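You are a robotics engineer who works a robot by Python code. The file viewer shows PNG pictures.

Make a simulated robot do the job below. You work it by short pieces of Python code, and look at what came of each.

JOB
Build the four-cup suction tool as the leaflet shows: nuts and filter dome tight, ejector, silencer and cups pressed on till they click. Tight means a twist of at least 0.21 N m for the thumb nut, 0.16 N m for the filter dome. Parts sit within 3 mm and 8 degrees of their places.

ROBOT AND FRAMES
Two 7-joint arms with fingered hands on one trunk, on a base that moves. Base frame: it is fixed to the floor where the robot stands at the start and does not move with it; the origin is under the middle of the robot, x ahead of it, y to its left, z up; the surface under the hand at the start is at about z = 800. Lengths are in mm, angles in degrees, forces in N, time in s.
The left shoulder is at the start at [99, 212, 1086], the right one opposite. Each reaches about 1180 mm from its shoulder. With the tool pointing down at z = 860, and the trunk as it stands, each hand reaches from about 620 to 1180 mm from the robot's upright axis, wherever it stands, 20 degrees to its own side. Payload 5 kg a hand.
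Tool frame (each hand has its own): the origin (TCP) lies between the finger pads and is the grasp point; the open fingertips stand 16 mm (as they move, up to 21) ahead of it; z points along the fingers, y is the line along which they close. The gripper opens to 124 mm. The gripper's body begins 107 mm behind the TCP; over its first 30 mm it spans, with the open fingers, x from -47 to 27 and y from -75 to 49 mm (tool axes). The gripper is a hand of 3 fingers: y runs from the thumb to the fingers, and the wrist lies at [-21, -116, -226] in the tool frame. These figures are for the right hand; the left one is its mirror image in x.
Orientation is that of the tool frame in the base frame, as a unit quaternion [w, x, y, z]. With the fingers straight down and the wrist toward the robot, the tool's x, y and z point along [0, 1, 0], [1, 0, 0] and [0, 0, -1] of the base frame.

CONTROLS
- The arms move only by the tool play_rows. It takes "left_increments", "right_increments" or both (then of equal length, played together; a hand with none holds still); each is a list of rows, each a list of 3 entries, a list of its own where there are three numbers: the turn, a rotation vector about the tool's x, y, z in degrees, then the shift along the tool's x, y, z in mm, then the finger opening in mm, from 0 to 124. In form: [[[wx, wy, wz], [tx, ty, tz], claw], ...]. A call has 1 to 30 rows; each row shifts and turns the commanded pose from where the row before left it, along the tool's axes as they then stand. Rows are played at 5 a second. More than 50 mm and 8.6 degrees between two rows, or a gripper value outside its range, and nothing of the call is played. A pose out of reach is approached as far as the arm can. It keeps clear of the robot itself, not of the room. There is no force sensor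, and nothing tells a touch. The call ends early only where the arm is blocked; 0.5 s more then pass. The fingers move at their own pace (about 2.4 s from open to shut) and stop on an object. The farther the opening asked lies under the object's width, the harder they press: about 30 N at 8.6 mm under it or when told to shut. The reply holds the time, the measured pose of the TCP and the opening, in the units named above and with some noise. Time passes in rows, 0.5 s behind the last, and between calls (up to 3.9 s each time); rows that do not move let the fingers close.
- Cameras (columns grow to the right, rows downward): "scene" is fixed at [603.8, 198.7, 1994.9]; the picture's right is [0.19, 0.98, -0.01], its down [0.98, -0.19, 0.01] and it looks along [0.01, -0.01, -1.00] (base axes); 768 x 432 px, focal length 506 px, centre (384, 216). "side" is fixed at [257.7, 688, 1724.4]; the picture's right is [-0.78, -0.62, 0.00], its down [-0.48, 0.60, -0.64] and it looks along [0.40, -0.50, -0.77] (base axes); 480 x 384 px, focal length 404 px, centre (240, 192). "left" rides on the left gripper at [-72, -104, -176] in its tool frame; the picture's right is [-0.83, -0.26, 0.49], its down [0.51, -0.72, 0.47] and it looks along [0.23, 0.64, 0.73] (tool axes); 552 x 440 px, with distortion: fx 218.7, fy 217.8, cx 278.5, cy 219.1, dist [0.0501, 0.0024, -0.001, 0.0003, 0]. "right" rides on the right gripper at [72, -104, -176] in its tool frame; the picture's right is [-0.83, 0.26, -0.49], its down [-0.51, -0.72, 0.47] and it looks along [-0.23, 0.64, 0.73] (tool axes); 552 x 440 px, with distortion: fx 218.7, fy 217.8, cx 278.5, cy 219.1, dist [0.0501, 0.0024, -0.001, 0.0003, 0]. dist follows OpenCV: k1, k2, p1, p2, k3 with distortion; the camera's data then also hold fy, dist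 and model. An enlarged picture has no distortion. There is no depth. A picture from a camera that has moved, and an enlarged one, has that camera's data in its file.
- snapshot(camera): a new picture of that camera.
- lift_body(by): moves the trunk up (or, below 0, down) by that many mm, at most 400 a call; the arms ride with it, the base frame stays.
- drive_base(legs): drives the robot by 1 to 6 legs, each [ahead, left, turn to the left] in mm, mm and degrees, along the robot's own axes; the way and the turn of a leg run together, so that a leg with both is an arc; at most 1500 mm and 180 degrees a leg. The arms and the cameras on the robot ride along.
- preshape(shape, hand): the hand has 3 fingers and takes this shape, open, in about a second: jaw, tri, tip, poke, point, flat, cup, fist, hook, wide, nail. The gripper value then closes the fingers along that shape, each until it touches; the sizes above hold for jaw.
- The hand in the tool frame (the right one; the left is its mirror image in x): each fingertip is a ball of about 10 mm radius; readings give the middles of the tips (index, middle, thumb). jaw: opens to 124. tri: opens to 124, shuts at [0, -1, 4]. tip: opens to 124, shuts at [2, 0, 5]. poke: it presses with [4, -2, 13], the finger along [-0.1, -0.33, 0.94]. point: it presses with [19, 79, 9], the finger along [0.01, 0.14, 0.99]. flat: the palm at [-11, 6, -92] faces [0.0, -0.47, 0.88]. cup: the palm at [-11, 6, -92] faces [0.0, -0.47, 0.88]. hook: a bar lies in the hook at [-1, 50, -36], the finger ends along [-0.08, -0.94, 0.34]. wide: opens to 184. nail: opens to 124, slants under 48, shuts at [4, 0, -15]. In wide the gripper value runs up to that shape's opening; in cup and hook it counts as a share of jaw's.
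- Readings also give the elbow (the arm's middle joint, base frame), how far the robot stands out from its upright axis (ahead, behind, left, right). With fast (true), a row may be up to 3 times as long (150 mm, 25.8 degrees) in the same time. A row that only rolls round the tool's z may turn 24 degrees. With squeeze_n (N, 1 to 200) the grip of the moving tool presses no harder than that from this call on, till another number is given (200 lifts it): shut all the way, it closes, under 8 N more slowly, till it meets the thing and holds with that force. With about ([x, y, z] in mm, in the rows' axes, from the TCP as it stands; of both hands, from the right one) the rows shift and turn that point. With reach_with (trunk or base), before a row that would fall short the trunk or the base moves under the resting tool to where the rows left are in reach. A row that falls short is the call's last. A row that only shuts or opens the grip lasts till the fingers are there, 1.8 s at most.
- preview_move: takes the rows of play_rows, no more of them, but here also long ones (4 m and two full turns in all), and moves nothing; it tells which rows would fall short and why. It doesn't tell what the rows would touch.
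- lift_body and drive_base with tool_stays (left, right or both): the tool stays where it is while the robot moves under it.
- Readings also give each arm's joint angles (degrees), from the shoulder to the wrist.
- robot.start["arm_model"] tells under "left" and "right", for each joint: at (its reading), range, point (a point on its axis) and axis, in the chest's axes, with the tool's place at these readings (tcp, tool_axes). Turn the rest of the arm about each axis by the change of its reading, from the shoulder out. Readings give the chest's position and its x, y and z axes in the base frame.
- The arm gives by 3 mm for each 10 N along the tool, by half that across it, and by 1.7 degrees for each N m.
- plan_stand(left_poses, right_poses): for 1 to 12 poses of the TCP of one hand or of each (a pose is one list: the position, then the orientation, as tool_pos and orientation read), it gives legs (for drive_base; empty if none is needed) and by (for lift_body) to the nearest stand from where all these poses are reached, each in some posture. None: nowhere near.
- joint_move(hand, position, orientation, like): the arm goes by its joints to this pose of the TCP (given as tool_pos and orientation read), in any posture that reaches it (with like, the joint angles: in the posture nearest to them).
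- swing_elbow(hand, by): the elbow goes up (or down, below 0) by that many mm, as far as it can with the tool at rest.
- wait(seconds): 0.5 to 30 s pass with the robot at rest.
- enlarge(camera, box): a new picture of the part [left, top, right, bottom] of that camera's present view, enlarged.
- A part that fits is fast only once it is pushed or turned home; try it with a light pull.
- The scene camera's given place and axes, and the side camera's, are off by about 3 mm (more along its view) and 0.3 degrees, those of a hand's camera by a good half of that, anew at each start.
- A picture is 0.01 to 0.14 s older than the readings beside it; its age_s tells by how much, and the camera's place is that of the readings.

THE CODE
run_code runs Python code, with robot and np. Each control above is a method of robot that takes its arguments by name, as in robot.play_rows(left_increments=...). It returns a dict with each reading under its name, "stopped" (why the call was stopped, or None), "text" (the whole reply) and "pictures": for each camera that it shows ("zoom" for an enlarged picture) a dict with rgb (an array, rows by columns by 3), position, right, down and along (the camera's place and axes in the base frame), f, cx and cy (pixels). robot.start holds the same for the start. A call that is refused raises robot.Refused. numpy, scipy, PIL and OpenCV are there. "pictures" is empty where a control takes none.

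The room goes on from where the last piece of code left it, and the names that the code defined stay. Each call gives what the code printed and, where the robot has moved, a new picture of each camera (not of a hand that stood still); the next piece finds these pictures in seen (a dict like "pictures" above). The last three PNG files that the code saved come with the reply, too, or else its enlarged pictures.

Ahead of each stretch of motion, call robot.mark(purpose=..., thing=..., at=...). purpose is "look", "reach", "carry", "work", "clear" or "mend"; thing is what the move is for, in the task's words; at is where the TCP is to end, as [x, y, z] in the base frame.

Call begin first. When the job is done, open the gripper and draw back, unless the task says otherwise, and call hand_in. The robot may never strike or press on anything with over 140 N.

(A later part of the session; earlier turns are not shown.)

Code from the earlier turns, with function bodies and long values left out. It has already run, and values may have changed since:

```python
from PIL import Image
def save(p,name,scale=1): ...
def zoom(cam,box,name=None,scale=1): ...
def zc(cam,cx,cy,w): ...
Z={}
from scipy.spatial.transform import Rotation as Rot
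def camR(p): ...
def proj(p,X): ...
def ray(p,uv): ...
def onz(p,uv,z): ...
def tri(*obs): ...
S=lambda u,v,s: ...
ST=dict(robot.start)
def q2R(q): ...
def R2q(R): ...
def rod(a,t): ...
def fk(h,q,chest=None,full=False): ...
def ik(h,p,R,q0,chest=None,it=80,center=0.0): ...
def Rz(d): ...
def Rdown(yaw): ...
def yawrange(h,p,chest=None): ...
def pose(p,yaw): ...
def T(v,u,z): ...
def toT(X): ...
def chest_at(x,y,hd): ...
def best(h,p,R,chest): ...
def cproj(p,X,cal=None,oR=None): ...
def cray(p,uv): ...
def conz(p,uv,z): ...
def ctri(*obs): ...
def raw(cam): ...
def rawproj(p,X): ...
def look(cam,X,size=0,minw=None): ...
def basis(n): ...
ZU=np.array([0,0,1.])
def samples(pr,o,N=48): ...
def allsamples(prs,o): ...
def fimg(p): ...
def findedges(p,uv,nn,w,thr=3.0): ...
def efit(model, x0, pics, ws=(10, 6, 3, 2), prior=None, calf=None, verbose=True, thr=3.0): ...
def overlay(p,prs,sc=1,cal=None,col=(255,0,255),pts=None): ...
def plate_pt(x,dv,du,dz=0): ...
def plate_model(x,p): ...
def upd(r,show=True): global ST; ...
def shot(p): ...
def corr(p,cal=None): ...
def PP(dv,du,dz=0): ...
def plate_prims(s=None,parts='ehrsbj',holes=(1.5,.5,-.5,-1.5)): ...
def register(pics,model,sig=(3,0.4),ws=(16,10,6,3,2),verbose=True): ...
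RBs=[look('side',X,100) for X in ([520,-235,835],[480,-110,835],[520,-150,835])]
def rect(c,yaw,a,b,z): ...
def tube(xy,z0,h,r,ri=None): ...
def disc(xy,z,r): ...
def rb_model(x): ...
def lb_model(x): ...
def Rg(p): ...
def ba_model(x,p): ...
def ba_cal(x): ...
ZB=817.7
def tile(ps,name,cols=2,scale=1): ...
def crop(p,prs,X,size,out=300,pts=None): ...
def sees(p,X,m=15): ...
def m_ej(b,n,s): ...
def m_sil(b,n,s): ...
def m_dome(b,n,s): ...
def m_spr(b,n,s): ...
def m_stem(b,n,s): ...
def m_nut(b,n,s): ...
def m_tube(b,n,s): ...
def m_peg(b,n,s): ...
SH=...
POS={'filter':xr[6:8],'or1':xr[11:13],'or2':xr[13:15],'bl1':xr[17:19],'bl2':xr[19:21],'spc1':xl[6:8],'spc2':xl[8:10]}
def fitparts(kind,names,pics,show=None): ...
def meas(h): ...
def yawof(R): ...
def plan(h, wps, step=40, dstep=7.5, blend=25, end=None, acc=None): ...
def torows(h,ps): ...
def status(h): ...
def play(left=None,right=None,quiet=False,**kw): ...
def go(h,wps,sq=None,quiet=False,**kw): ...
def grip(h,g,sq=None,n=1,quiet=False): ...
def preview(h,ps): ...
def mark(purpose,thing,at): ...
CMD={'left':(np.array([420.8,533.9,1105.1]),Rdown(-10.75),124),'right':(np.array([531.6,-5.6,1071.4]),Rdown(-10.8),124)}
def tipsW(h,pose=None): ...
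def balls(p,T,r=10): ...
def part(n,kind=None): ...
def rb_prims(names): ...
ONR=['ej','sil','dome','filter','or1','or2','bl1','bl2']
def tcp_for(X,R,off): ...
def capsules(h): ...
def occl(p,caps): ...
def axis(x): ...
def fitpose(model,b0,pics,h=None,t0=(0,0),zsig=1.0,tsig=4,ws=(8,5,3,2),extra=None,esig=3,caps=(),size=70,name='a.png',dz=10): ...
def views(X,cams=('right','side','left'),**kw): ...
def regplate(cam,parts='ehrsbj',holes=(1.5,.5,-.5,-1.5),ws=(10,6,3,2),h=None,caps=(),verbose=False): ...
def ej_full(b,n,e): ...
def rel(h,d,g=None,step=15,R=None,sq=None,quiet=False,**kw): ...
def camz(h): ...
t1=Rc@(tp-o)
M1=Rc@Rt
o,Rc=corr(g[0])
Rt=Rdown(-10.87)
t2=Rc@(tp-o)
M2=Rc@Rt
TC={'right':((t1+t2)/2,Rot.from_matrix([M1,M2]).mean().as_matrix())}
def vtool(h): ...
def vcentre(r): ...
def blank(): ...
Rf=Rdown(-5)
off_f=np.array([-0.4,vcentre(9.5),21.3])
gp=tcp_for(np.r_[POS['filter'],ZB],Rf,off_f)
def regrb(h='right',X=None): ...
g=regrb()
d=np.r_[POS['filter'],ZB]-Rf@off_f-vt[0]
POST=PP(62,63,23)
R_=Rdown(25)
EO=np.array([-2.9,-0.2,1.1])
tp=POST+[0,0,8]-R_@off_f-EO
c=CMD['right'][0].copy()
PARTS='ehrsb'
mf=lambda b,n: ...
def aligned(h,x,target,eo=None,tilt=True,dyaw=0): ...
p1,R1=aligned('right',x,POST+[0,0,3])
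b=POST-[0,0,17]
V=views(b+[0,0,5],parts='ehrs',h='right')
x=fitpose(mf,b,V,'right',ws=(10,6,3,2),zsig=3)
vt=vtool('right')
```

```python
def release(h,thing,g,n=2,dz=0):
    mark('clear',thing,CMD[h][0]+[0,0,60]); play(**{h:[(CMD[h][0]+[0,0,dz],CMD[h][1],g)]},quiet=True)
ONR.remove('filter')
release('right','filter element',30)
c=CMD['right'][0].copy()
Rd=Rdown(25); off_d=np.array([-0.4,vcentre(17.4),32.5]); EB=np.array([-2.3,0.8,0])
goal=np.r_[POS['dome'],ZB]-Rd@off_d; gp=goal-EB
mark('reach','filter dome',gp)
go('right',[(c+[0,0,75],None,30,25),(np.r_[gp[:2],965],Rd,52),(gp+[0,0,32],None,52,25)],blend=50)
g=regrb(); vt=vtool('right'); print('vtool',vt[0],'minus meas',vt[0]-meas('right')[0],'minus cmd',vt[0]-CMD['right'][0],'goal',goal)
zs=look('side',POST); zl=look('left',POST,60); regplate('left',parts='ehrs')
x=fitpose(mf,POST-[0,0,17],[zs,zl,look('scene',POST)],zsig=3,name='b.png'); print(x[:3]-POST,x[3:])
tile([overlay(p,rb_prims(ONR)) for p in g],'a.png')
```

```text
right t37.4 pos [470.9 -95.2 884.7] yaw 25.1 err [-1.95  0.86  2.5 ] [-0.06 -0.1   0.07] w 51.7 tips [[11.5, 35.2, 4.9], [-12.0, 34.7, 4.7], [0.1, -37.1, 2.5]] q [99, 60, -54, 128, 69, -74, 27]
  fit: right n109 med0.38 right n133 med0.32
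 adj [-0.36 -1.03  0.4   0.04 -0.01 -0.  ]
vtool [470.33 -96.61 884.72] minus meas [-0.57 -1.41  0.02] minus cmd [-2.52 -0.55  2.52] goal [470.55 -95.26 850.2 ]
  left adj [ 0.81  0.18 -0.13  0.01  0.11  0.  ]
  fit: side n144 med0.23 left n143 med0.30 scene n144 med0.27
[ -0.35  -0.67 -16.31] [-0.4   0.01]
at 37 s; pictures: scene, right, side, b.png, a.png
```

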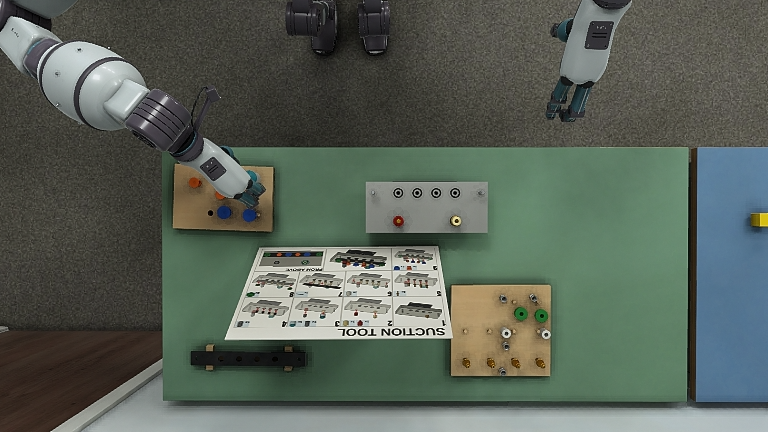

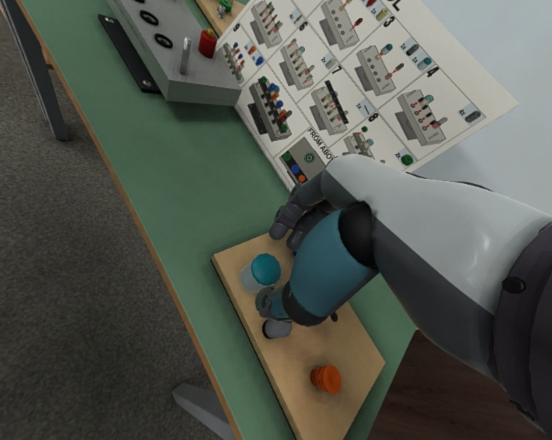

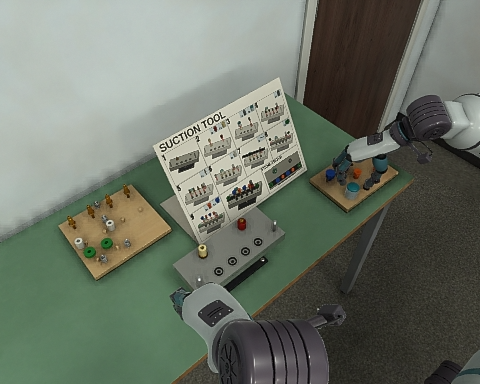

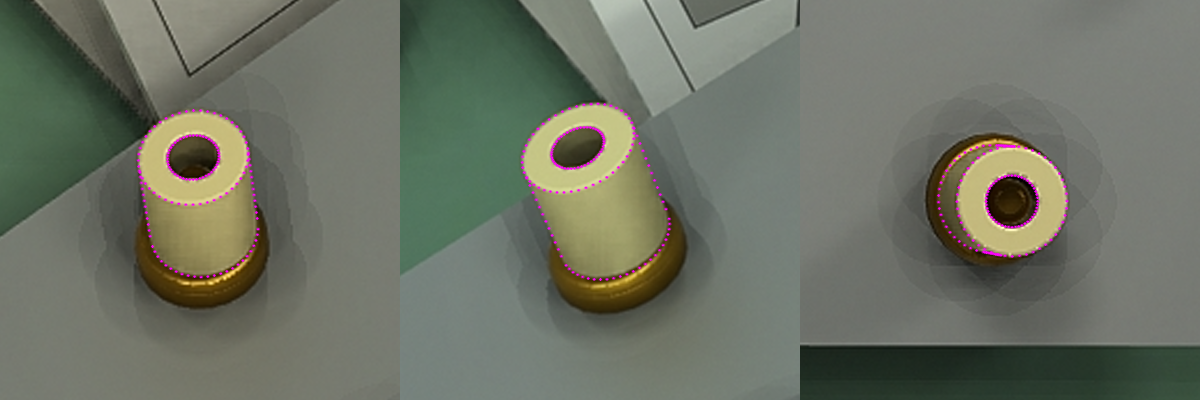

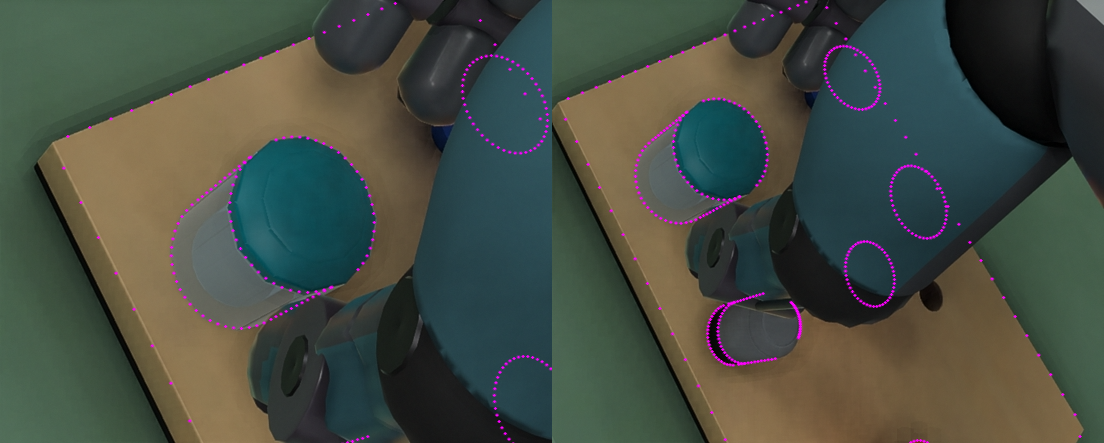

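```python
tp=POST+[0,0,-23+32.5+7]
ps=[(np.r_[gp[:2],980],Rd,0),(np.r_[tp[:2],980],Rdown(70),0),(np.r_[tp[:2],960],Rdown(140),0),(tp,Rdown(140),0)]+[(tp,Rdown(y),0) for y in range(130,-91,-10)]
preview('right',ps)
d=goal-vt[0]; c=CMD['right'][0].copy()
go('right',[(c+[d[0],d[1],-12],None,44),(c+d,None,44)],step=14,quiet=True)
grip('right',0,sq=14)
g=regrb(X=np.r_[POS['dome'],835]); vt=vtool('right')
md=lambda b,n:m_dome(b,n,SH['dome'])
x=fitpose(md,np.r_[POS['dome'],ZB],[look('right',np.r_[POS['dome'],838],70),look('side',np.r_[POS['dome'],835])],'right',dz=20,size=80); print(x[:3]-np.r_[POS['dome'],ZB],x[3:],'off',vt[1].T@(x[:3]-vt[0]))
```

```text
every row is in reach
right fingertips at the last pose, as now bent (base frame): [[663.0, 306.0, 905.0], [639.0, 306.0, 905.0], [651.0, 378.0, 907.0]]
right t40.1 pos [472.5 -94.6 848.5] yaw 25.1 err [-0.57  0.11  0.82] [-0.06 -0.1   0.07] w 27.1 tips [[11.4, 22.8, 4.8], [-12.7, 23.5, 4.7], [-0.2, -23.9, 3.3]] q [97, 60, -57, 128, 66, -70, 27]
  fit: right n75 med0.63 right n136 med0.29
 adj [-1.54 -0.33  1.12  0.06 -0.07 -0.04]
  fit: right n56 med0.44 side n83 med0.43
[-0.28 -0.2   0.37] [-0.48  0.57] off [-0.69  0.88 30.84]
at 40 s; pictures: scene, right, side, a.png
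```

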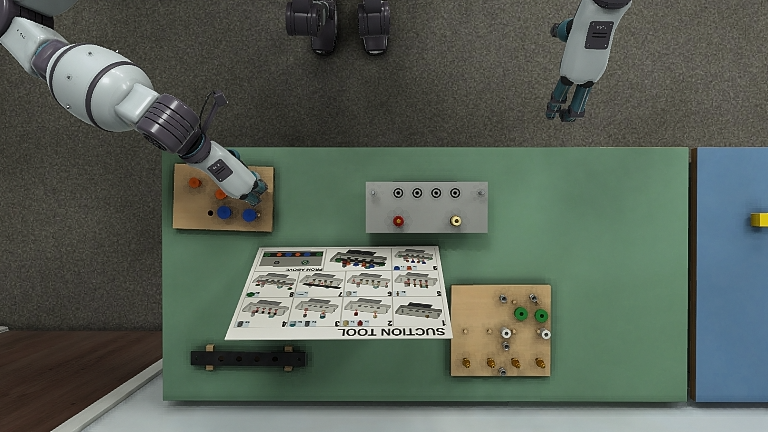

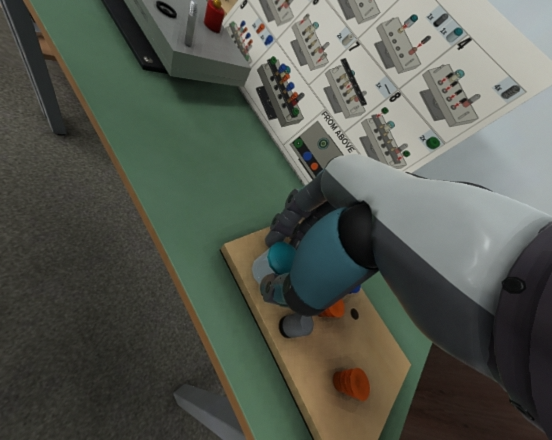

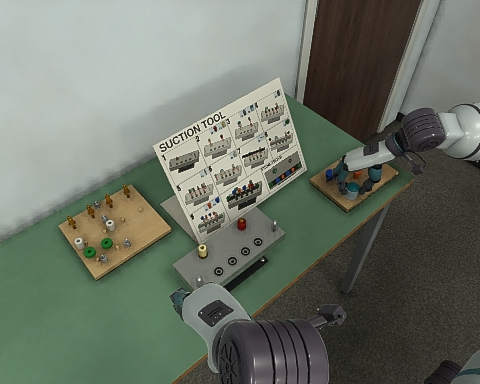

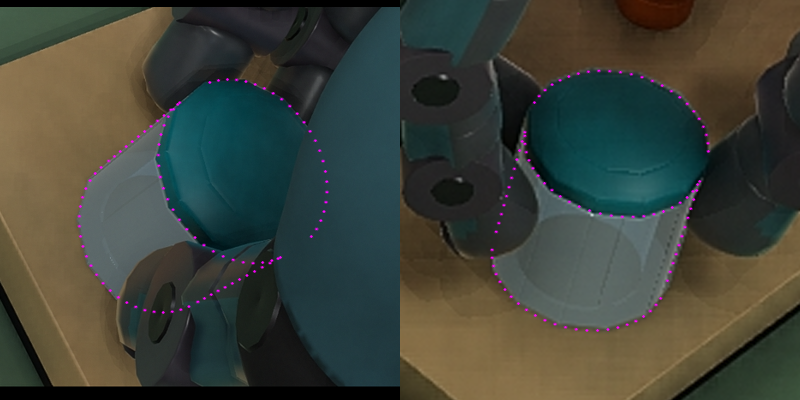

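```python
ONR.remove('dome'); off_d=np.array([-0.6,1.0,31.0]); BOSS=PP(62,63,0)
R_=Rdown(110); tp=BOSS+[0,0,38]-R_@off_d-np.array([-1.5,0.5,0.5])
mark('carry','filter dome',tp-[0,0,31])
c=CMD['right'][0].copy()
go('right',[(c+[0,0,15],None,None,12),(c+[0,0,125],Rdown(35),None),(np.r_[tp[:2],985],R_,None),(tp,None,None,20)],blend=50)
def ngon(c,n,r,ph,N=12):
    a,b_,n=basis(n); t=np.radians(ph+np.arange(N+1)*360/N); return c+r*(np.outer(np.cos(t),a)+np.outer(np.sin(t),b_))
def ngon_edges(c,n,r,ph,o,arc,ph0=None):
    P=ngon(c,n,r,ph); P0=P if ph0 is None else ngon(c,n,r,ph0); out=[]
    for i in range(12):
        m=(P0[i]+P0[i+1])/2-c; v=o-c; v=v-n*(v@n); cs=m@v/np.linalg.norm(m)/np.linalg.norm(v)
        if arc=='all' or (arc=='front' and cs>0.15) or (arc=='back' and cs<-0.15): out.append(('l',P[i],P[i+1]))
    return out
b=BOSS+[0,0,38]
V=views(b+[0,0,12],parts='ehrs',h='right')
x=fitpose(md,b,V,'right',ws=(14,8,5,3,2),dz=12,size=90); vt=vtool('right'); print(x,'b - boss',x[:3]-BOSS,'off',vt[1].T@(x[:3]-vt[0]),'vt-cmd',vt[0]-CMD['right'][0],ST['right_elbow'])
```

```text
right t44.4 pos [652.5 340.1 937.8] yaw 109.9 err [-0.4   0.85 -0.7 ] [-0.27  0.19 -0.08] w 26.8 tips [[11.4, 22.8, 4.8], [-12.7, 23.5, 4.7], [-0.2, -23.9, 3.3]] q [126, -3, -77, 58, 114, -82, -60]
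  right adj [-1.18 -0.21  1.77  0.04  0.01  0.04]
  left adj [ 0.76  0.16 -0.13  0.01  0.11 -0.  ]
  fit: right n56 med0.43 side n53 med0.58 left n64 med0.33
[650.95 340.89 907.29  -1.16  -0.46] b - boss [-0.66  0.   37.29] off [-0.64  0.32 30.37] vt-cmd [-2.28  1.3  -0.84] [401.6, -66.4, 1085.9]
at 44 s; pictures: scene, right, side, a.png
```

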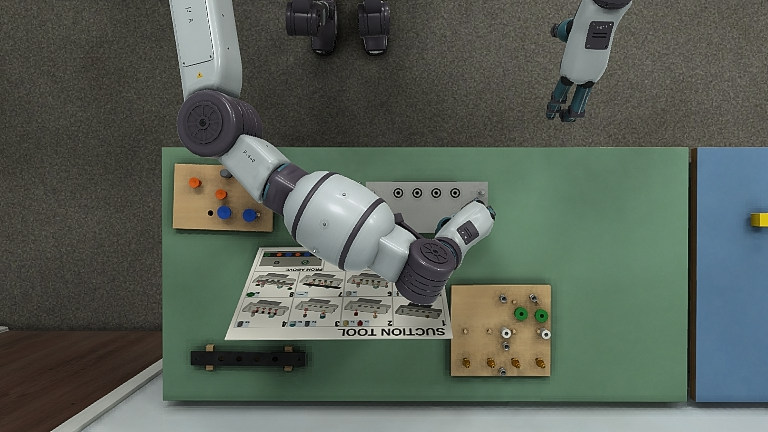

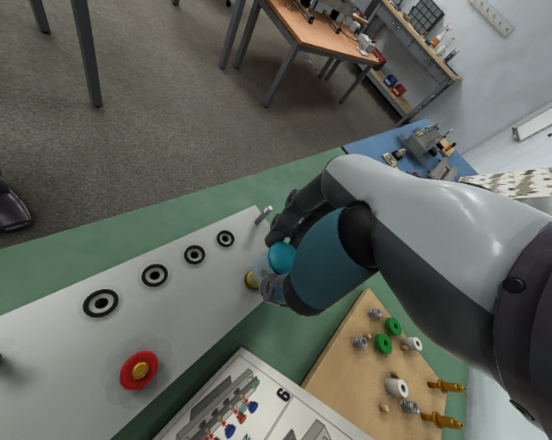

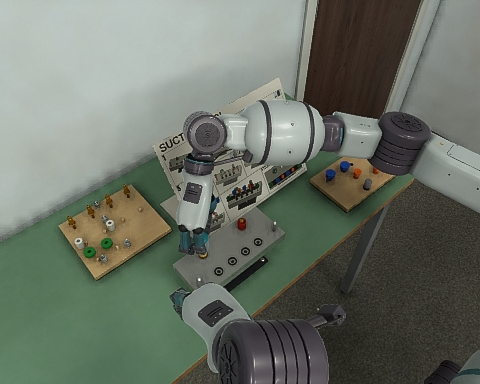

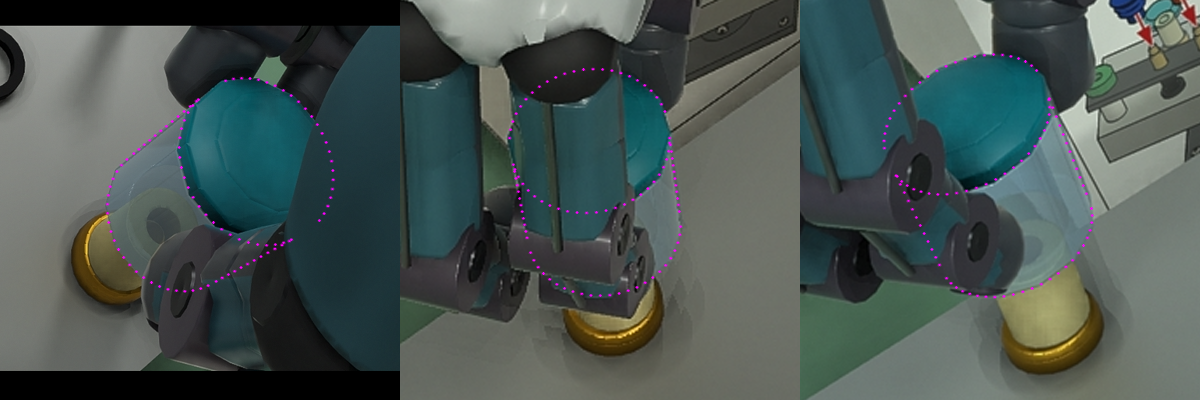

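```python
def prism(b,n,r,z0,z1,ph,o,ref,zmid=None,rtop=None):
    # ref=(b,n,ph) fixes which edges are used
    rb,rn,rp=ref; P0=ngon(rb,rn,r,rp); v=o-rb; v=v-rn*(v@rn); v/=np.linalg.norm(v)
    cs=np.array([((P0[i]+P0[i+1])/2-rb)@v for i in range(12)])/r
    A=ngon(b+n*z0,n,r,ph); B=ngon(b+n*z1,n,rtop or r,ph); prs=[]
    M=ngon(b+n*zmid,n,r,ph) if zmid is not None else None
    for i in range(12):
        if cs[i]>0.15:
            prs.append(('l',A[i],A[i+1]))
            if M is not None: prs.append(('l',M[i],M[i+1]))
        elif cs[i]<-0.05: prs.append(('l',B[i],B[i+1]))
        if (cs[i]>0.06)!=(cs[i-1]>0.06): prs.append(('l',A[i],(M if M is not None else B)[i]))
    return prs
def fitprism(shape,b0,pics,h=None,t0=(0,0),ph0=None,zsig=1.0,tsig=3,caps=(),size=80,dz=15,name='a.png',free=False,hole=None,ws=(6,4,2),xysig=3):
    cs=(capsules(h) if h else [])+list(caps)
    for p in pics:
        if cs: p['mask']=occl(p,cs)
    best_=None
    for ph in ([ph0] if ph0 is not None else (0,10,20)):
        x0=np.r_[b0,t0,ph,shape if free else []]
        def mod(x,p,x0=x0):
            s=x[6:] if free else shape; n=axis(x)
            prs=prism(x[:3],n,s[0],s[1],s[2],x[5],corr(p)[0],(x0[:3],axis(x0),x0[5]),zmid=s[3] if len(s)>3 else None)
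            return prs+([('c',x[:3]+n*s[2],n,hole,'all')]*2 if hole else [])
        x=efit(mod,x0,pics,ws=ws,prior=(x0,np.r_[xysig,xysig,zsig,tsig,tsig,30,np.ones(len(shape))*2 if free else []]),verbose=False)
        sc=[]
        for p in pics:
            oR=corr(p); X,Tn=allsamples(mod(x,p),oR[0]); uv=cproj(p,X); t=cproj(p,X+0.05*Tn)-uv; t/=np.linalg.norm(t,axis=1)[:,None]
            e,ok=findedges(p,uv,np.stack([t[:,1],-t[:,0]],1),2); m=p['mask'](e,X) if 'mask' in p else np.ones(len(X),bool)
            sc+=list(np.where(ok,np.exp(-np.sum((e-uv)**2,1)/0.5),0)[m])
        if best_ is None or np.mean(sc)>best_[0]: best_=(np.mean(sc),x,[mod(x,p) for p in pics])
    x=best_[1]; print('  score %.2f'%best_[0])
    if name: tile([crop(p,m,x[:3]+dz*ZU,size,400) for p,m in zip(pics,best_[2])],name,cols=len(pics))
    return x
xs=fitprism([17.8,0,39.2,35.5],np.r_[POS['dome'],ZB],[Z['sR'],RBs[1],Z['dR']],zsig=.01,tsig=.01,free=True,name=None); print(xs)
DOME=xs[6:].copy(); print(DOME)
x=fitprism(DOME,x[:3],V,'right'); print(x,'b - boss',x[:3]-BOSS,'off',vt[1].T@(x[:3]-vt[0]))
```

```text
score 0.82
[471.92 -95.28 817.7   -0.     0.    15.43  17.87  -0.31  38.97  35.23]
[17.87 -0.31 38.97 35.23]
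  score 0.58
[650.86 340.85 907.58  -1.2   -0.37  10.1 ] b - boss [-0.76 -0.04 37.58] off [-0.53  0.31 30.08]
at 44 s; pictures: a.png
```

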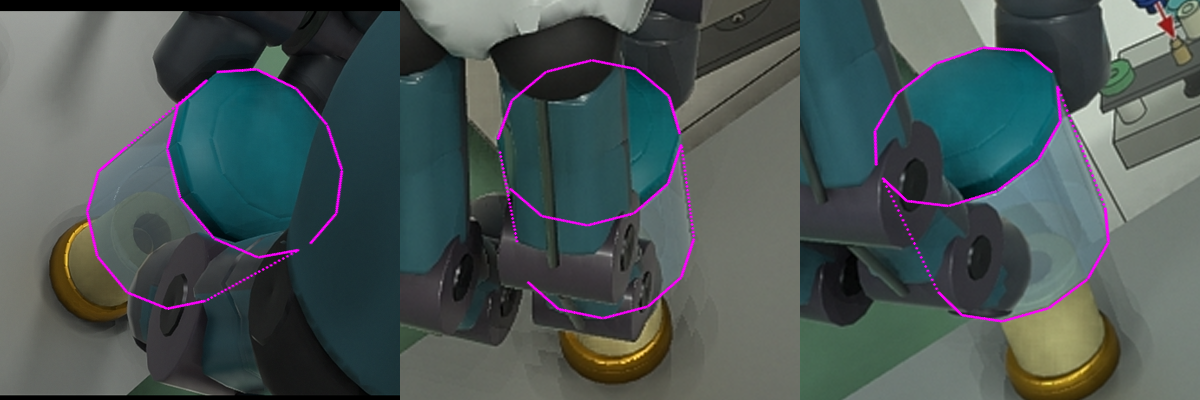

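```python
p1,R1=aligned('right',x,BOSS+[0,0,33]); ph=x[5]
go('right',[(p1,R1,None,8),(p1-[0,0,22],None,None,10),(p1-[0,0,29.5],None,None,3)],blend=1)
b=BOSS+[0,0,4.5]
V=views(b+[0,0,15],parts='ehrs',h='right')
x=fitprism(DOME,b,V,'right',ph0=ph,zsig=3,ws=(10,6,4,2)); vt=vtool('right'); print(x,'b - boss',x[:3]-BOSS,'off',vt[1].T@(x[:3]-vt[0]),'vt-cmd',vt[0]-CMD['right'][0])
```

```text
right t46.1 pos [654.  339.9 906.3] yaw 110.0 err [0.15 1.24 1.89] [0.22 0.12 0.04] w 26.9 tips [[11.4, 22.8, 4.8], [-12.7, 23.5, 4.7], [-0.2, -23.9, 3.3]] q [126, -2, -84, 58, 120, -77, -63]
  right adj [-0.72 -1.1   1.06  0.13 -0.08 -0.08]
  left adj [ 0.8   0.13 -0.02  0.01  0.11  0.  ]
  score 0.55
[651.87 340.89 874.57   0.12  -0.46  10.56] b - boss [ 0.25 -0.01  4.57] off [-1.15  0.1  30.08] vt-cmd [-2.67  1.05  0.24]
at 46 s; pictures: scene, right, side, a.png
```

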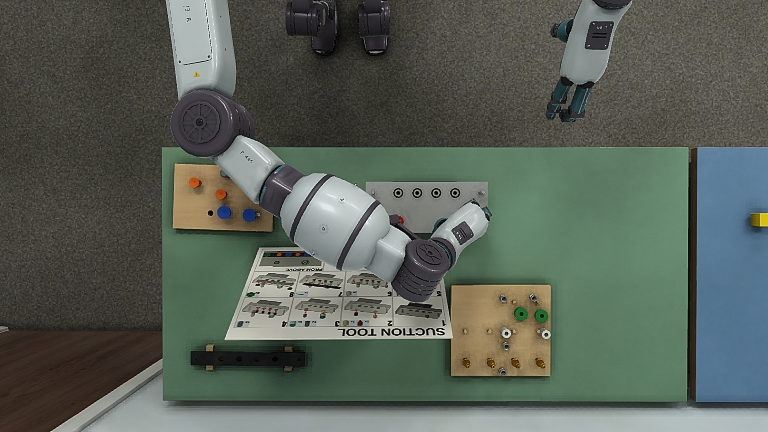

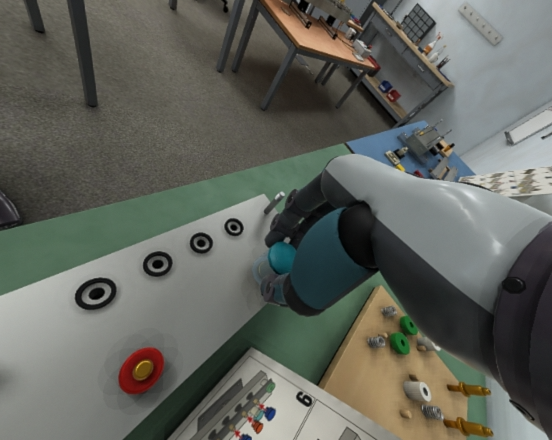

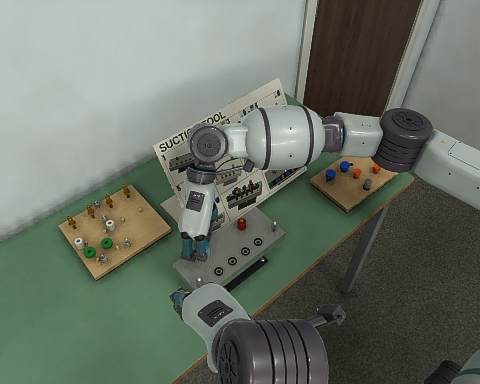

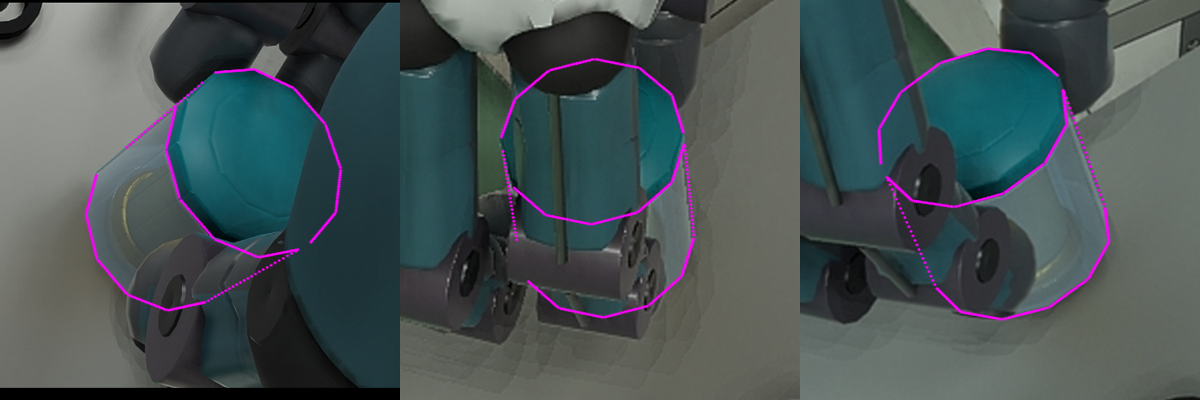

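```python
def turn(h,deg,off,dz=0,g=None,step=8,start=None):
    p,R,g0=start or CMD[h]; c=p+R@np.asarray(off,float); n=int(np.ceil(abs(deg)/step))+ (2 if abs(deg)>20 else 0)
    w=np.ones(n)
    if n>4: w[0]=0.35; w[1]=0.75; w[-1]=0.3; w[-2]=0.7
    s=np.cumsum(w)/w.sum()
    return [(c+Rz(deg*t)@(p-c)+[0,0,dz*t],Rz(deg*t)@R,g0 if g is None else g) for t in s]
AX=np.array([-0.4,1.3,20])
mark('work','filter dome',CMD['right'][0])
ps=turn('right',-150,AX,dz=-2.0); print(len(ps)); play(right=ps)
def domefit(zg,ph=None,h='right',cams=('right','side','left'),name='a.png'):
    b=BOSS+[0,0,zg]; V=views(b+[0,0,15],cams,parts='ehrs',h=h)
    x=fitprism(DOME,b,V,h,ph0=ph,zsig=2,tsig=1,xysig=1,ws=(8,5,3,2),name=name); vt=vtool(h)
    print('dome',x[:3]-BOSS,'tilt',x[3:5],'ph %.1f'%(x[5]%30),'off',vt[1].T@(x[:3]-vt[0]),'vt-cmd',vt[0]-CMD[h][0],'rot err',np.degrees(Rot.from_matrix(vt[1]@CMD[h][1].T).as_rotvec()),'yaw %.1f'%yawof(vt[1])); return x
x=domefit(3.5)
```

```text
21
right t50.8 pos [651.7 342.7 903.9] yaw -39.9 err [-0.9   0.83  1.49] [ 0.11 -0.19  0.06] w 25.5 tips [[11.4, 22.8, 4.8], [-13.0, 21.9, 4.7], [-0.7, -23.7, 3.6]] q [135, -10, -95, 77, 64, -102, 112]
  right adj [ 0.7   0.57  0.99 -0.09  0.07  0.04]
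  left adj [ 0.67  0.23 -0.16  0.01  0.12 -0.  ]
  score 0.58
dome [ 0.2  -0.07  3.9 ] tilt [-0.09 -0.24] ph 12.7 off [-0.04  0.03 30.37] vt-cmd [-1.36 -0.6   1.85] rot err [ 0.1  -0.19 -0.05] yaw -40.1
at 51 s; pictures: scene, right, side, a.png
```

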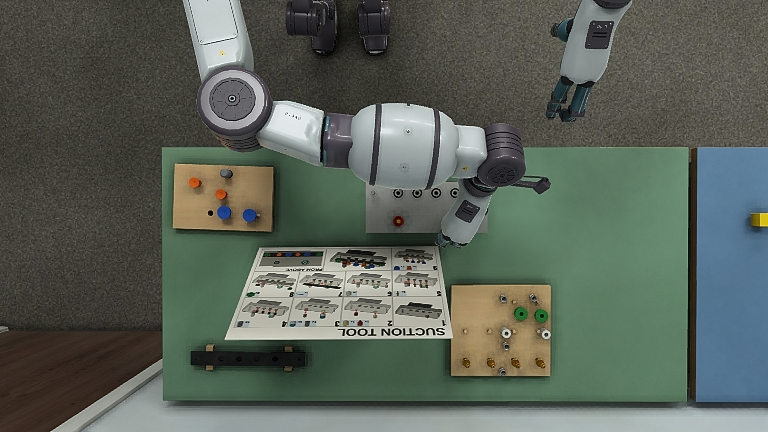

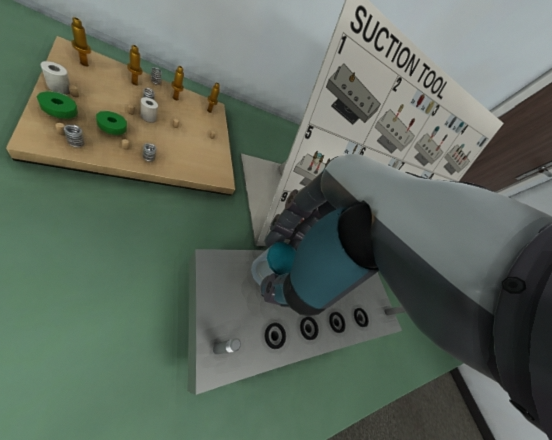

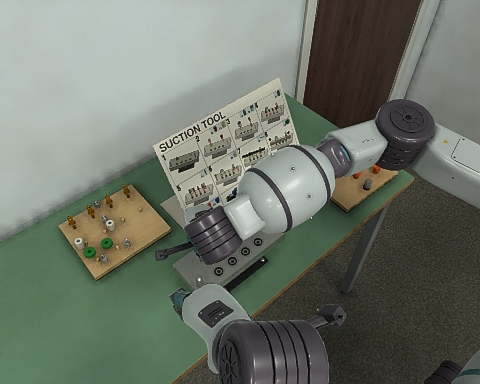

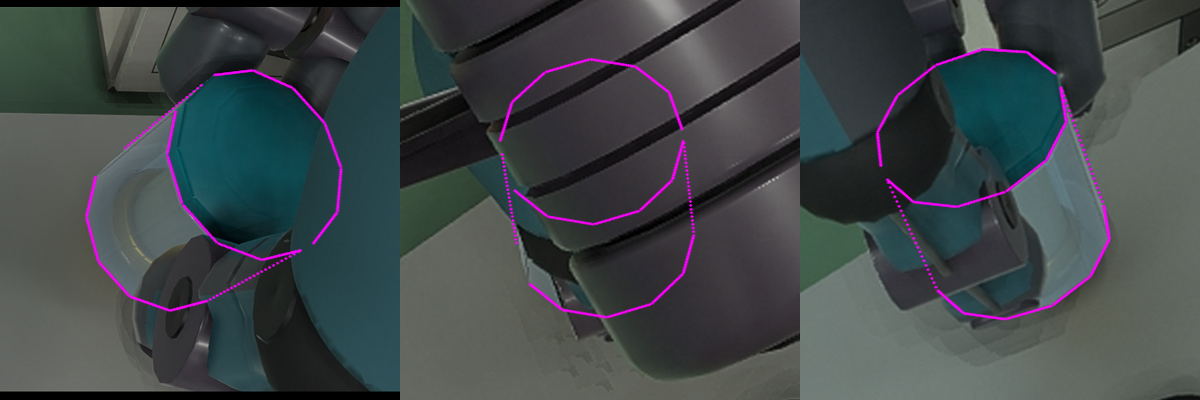

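```python
def rolls(h,deg,start,g,step=20):
    p,R,_=start; n=int(np.ceil(abs(deg)/step))+2; w=np.ones(n); w[0]=w[-1]=0.35; w[1]=w[-2]=0.75; s=np.cumsum(w)/w.sum()
    return [(p,R@Rot.from_euler('z',-deg*t,degrees=True).as_matrix(),g) for t in s]
def rewind(h,axis_xy,ztcp,yaw,off,E,gopen,step=20):
    p,R,_=CMD[h]; y0=yawof(R); p1=np.r_[axis_xy,ztcp]-Rdown(yaw)@np.r_[off[:2],0]-E
    ps=[(p,R,gopen),(p1,Rdown(y0),gopen)]
    ps+=rolls(h,yaw-y0,ps[-1],gopen,step); return ps
E_R=np.array([-1.7,0.6,0.3]); AX=np.array([-0.4,1.0,0])
def dome_stroke(zg,y1=140,deg=-180,sq=14,dz=-1.4):
    play(right=rewind('right',BOSS[:2],870+zg+30.5,y1,AX,E_R,42),quiet=True)
    grip('right',0,sq=sq,quiet=True)
    x0=domefit(zg,cams=('right','left'),name='b.png')
    play(right=turn('right',deg,AX,dz=dz))
    return x0,domefit(zg+deg/180,cams=('right','left'))
x0,x=dome_stroke(3.9)
```

```text
right adj [-0.05 -1.65  0.94  0.13  0.02  0.02]
  left adj [ 0.77  0.13 -0.09  0.01  0.11  0.  ]
  score 0.21
dome [-0.15 -0.09  4.33] tilt [ 0.28 -0.76] ph 18.6 off [-0.02  0.39 32.66] vt-cmd [-2.    1.22  2.88] rot err [-0.03  0.12  0.1 ] yaw 140.1
right t61.9 pos [651.4 342.6 904.6] yaw -40.1 err [-1.41  1.36  1.9 ] [ 0.3  -0.11 -0.1 ] w 24.2 tips [[13.3, 21.7, 4.6], [-11.8, 22.0, 4.6], [1.5, -25.2, 4.6]] q [136, -9, -95, 77, 67, -100, 112]
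  right adj [-0.27  0.    0.45  0.03  0.08 -0.06]
  left adj [ 0.67  0.21 -0.23  0.01  0.12 -0.  ]
  score 0.62
dome [ 0.38 -0.24  2.96] tilt [-0.01 -0.17] ph 13.7 off [-0.41  0.66 31.54] vt-cmd [-1.14 -0.01  1.8 ] rot err [ 0.3  -0.17  0.06] yaw -39.9
at 62 s; pictures: scene, side, b.png, a.png
```

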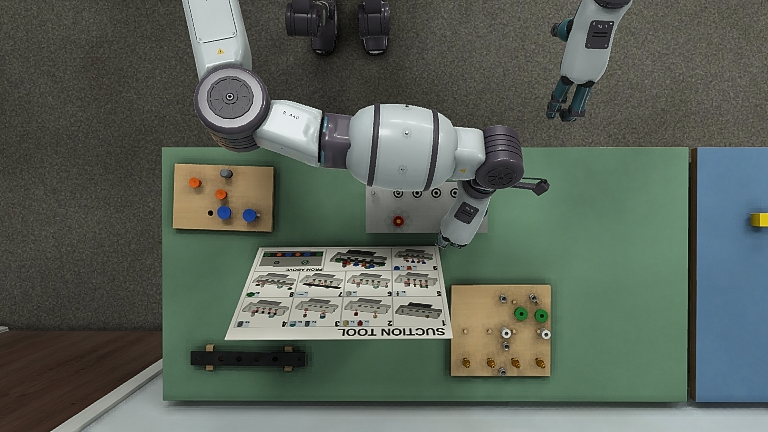

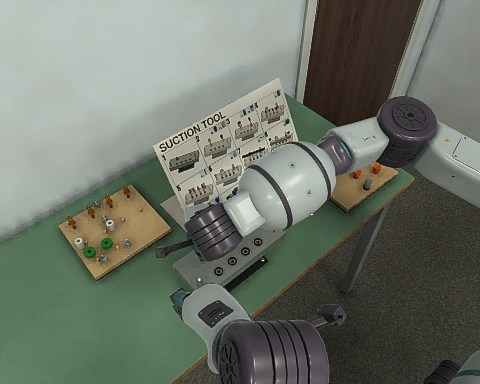

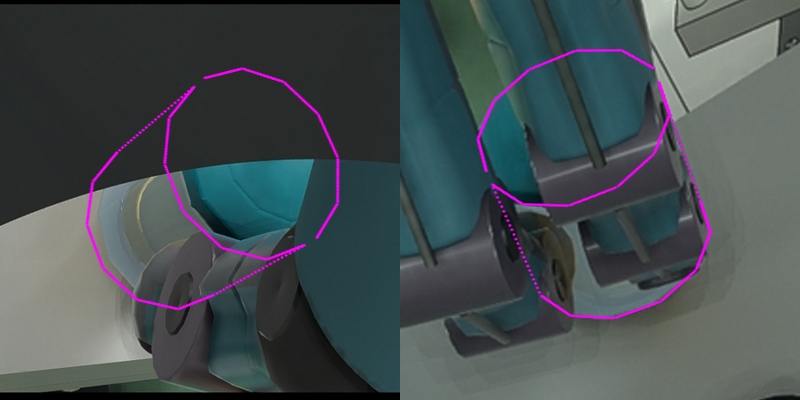

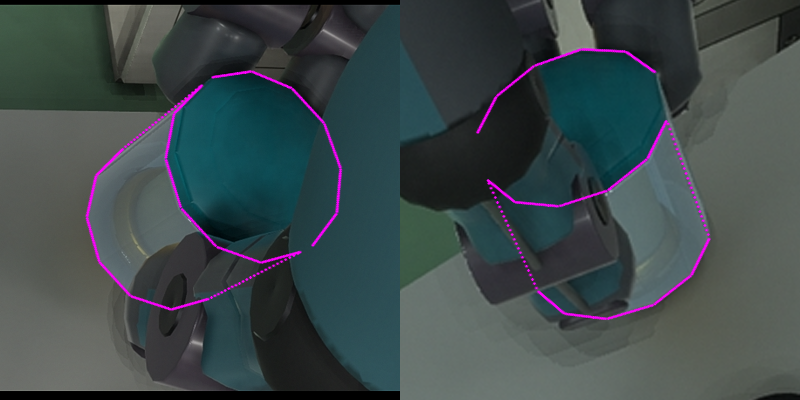

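```python
def dome_stroke(zg,y1=125,deg=-180,sq=14,dz=-1.4):
    play(right=rewind('right',BOSS[:2],870+zg+30.0,y1,AX,E_R,42),quiet=True)
    grip('right',0,sq=sq,quiet=True)
    play(right=turn('right',deg,AX,dz=dz))
    return domefit(max(0,zg+deg/180),cams=('right','left'))
x=dome_stroke(2.96)
print(ST['right_elbow'])
```

```text
right t73.1 pos [653.7 342.2 902.3] yaw -55.1 err [0.63 0.86 1.04] [ 0.14 -0.07 -0.09] w 25.3 tips [[12.5, 18.6, 4.6], [-11.9, 22.3, 3.6], [-0.4, -25.6, 3.3]] q [135, -13, -95, 69, 70, -108, 122]
  right adj [-0.28 -0.04  1.68  0.08 -0.05 -0.02]
  left adj [ 0.68  0.21 -0.13  0.01  0.11  0.  ]
  score 0.62
dome [ 0.25 -0.26  2.38] tilt [-0.12 -0.17] ph 16.7 off [-1.25 -0.53 29.33] vt-cmd [ 0.06 -0.5   0.46] rot err [ 0.16 -0.13 -0.07] yaw -55.1
[397.2, 19.1, 1149.6]
at 73 s; pictures: scene, right, side, a.png
```

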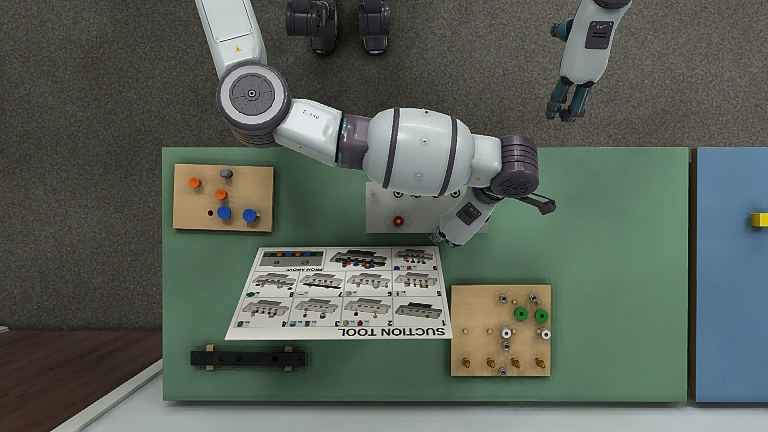

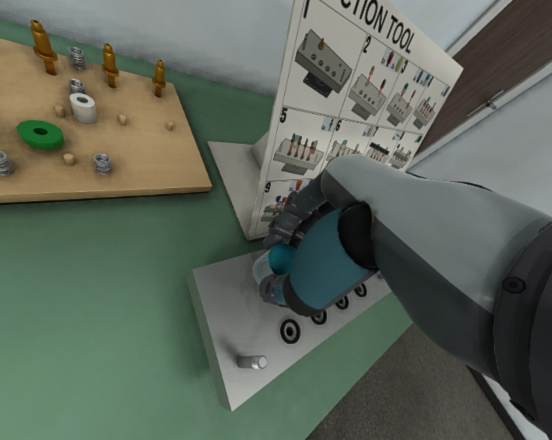

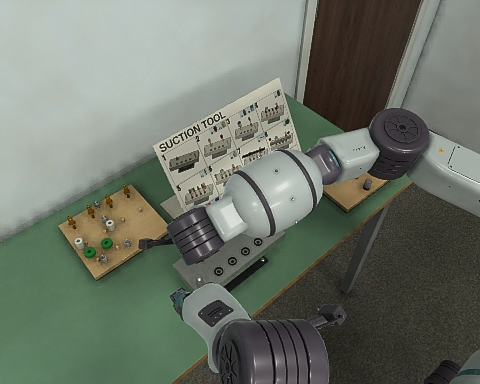

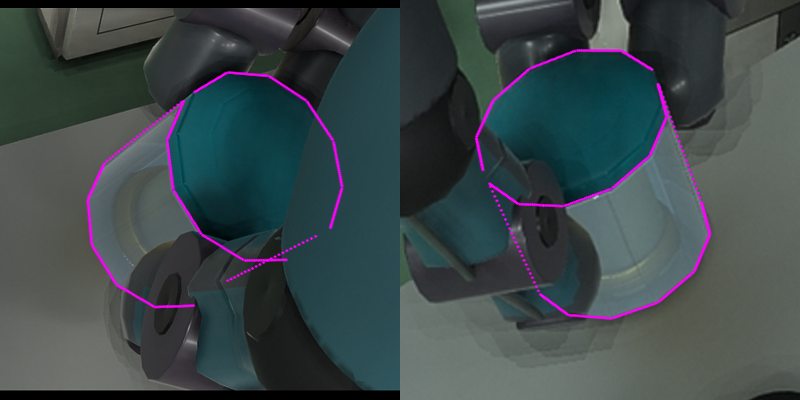

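```python
def domefit(zg,ph=None,h='right',cams=('right','left'),name='a.png'):
    b=BOSS+[0.2,-0.1,zg]; V=views(b+[0,0,15],cams,parts='ehrs',h=h)
    x=fitprism(DOME,b,V,h,ph0=ph,zsig=2,tsig=.01,xysig=.01,ws=(8,5,3,2),name=name); vt=vtool(h)
    print('dome',x[:3]-BOSS,'ph %.1f'%(x[5]%30),'off',vt[1].T@(x[:3]-vt[0]),'vt-cmd',vt[0]-CMD[h][0],'rot err',np.degrees(Rot.from_matrix(vt[1]@CMD[h][1].T).as_rotvec()),'yaw %.1f'%yawof(vt[1])); return x
x=domefit(2.3,name=None)
x=dome_stroke(2.3)
```

```text
right adj [-0.33 -0.05  1.68  0.08 -0.05 -0.02]
  left adj [ 0.75  0.2  -0.03  0.01  0.11 -0.  ]
  score 0.57
dome [ 0.2  -0.1   2.47] ph 16.4 off [-1.24 -0.69 29.23] vt-cmd [ 0.09 -0.48  0.45] rot err [ 0.15 -0.13 -0.07] yaw -55.1
right t84.1 pos [653.8 341.9 900.2] yaw -54.9 err [ 0.73  0.56 -0.4 ] [ 0.25 -0.04  0.06] w 26.0 tips [[13.7, 20.5, 5.0], [-12.6, 22.8, 3.8], [-0.8, -23.9, 3.3]] q [134, -13, -95, 70, 69, -108, 122]
  right adj [ 0.67  0.25  0.55  0.13 -0.08 -0.1 ]
  left adj [ 0.69  0.18 -0.16  0.01  0.12 -0.  ]
  score 0.59
dome [ 0.2 -0.1  1.7] ph 20.5 off [-1.45 -0.48 28.7 ] vt-cmd [ 0.13 -0.24 -0.2 ] rot err [ 0.28 -0.15  0.33] yaw -54.7
at 84 s; pictures: scene, side, a.png
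```

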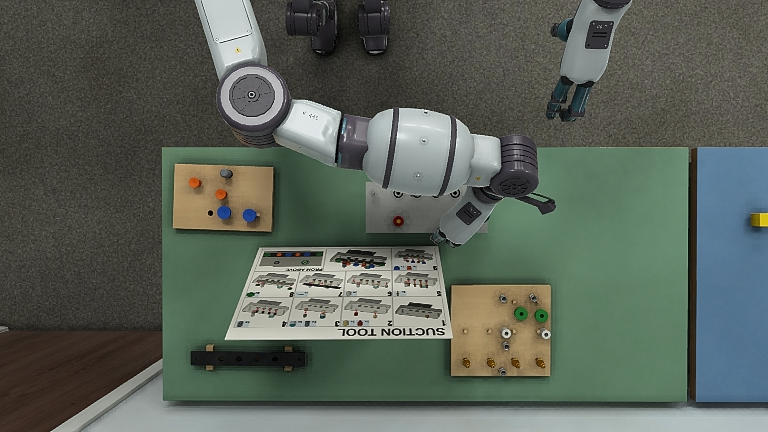

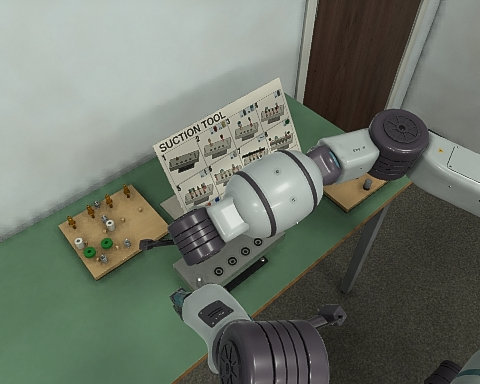

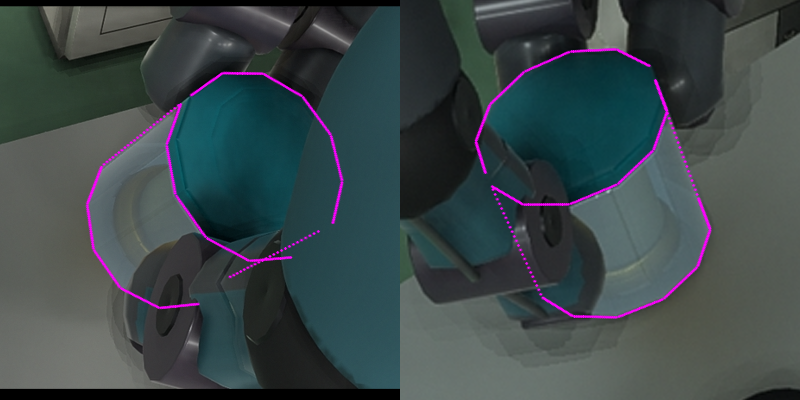

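```python
x=dome_stroke(1.7,deg=-75,dz=-0.6)
```

```text
right t92.5 pos [653.3 340.7 899.1] yaw 50.4 err [ 0.93  0.92 -1.7 ] [0.05 0.47 0.38] w 27.5 tips [[13.3, 23.5, 5.5], [-11.7, 22.2, 4.1], [0.5, -24.2, 2.7]] q [142, 6, -105, 84, 96, -43, 20]
  right adj [-0.31 -0.15  0.1   0.01 -0.01  0.  ]
  left adj [ 1.24 -0.48  0.09  0.1   0.16  0.03]
  score 0.47
dome [ 0.2  -0.1   1.33] ph 8.4 off [ 0.92  0.22 27.76] vt-cmd [ 0.22  0.18 -1.71] rot err [0.17 0.41 0.46] yaw 50.5
at 93 s; pictures: scene, right, side, a.png
```

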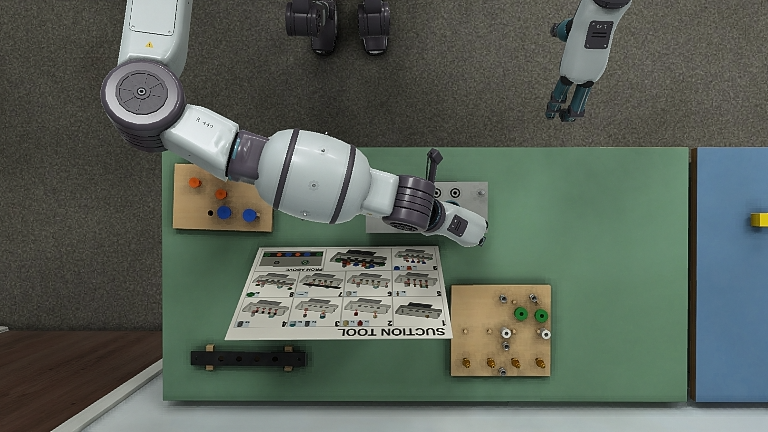

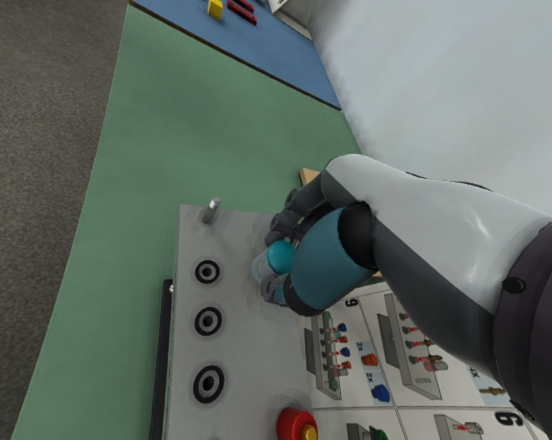

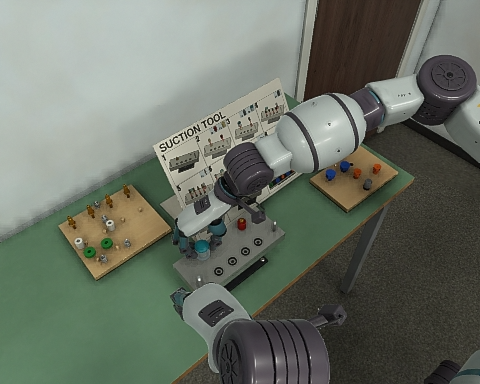

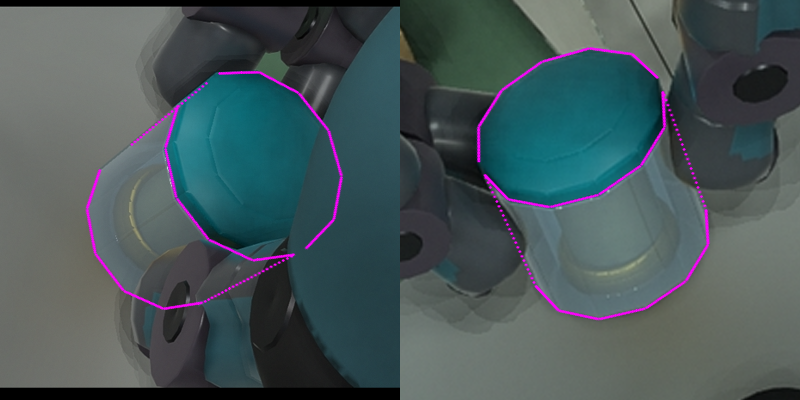

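```python
play(right=turn('right',-105,AX,dz=-0.5))
x=domefit(0.9)
```

```text
right t96.1 pos [652.3 340.9 899.2] yaw -54.8 err [-0.77 -0.44 -1.1 ] [ 0.07 -0.22  0.17] w 26.3 tips [[11.4, 22.3, 4.0], [-12.8, 20.7, 4.0], [-0.8, -24.2, 3.2]] q [134, -13, -94, 70, 68, -108, 122]
  right adj [-0.75 -0.24  1.64  0.05 -0.01  0.04]
  left adj [ 0.36 -0.46  0.27  0.05  0.03  0.04]
  score 0.57
dome [ 0.2  -0.1   1.01] ph 26.9 off [-0.06 -0.32 28.28] vt-cmd [-1.12 -0.79 -1.01] rot err [ 0.03 -0.21  0.24] yaw -54.8
at 96 s; pictures: scene, right, side, a.png
```

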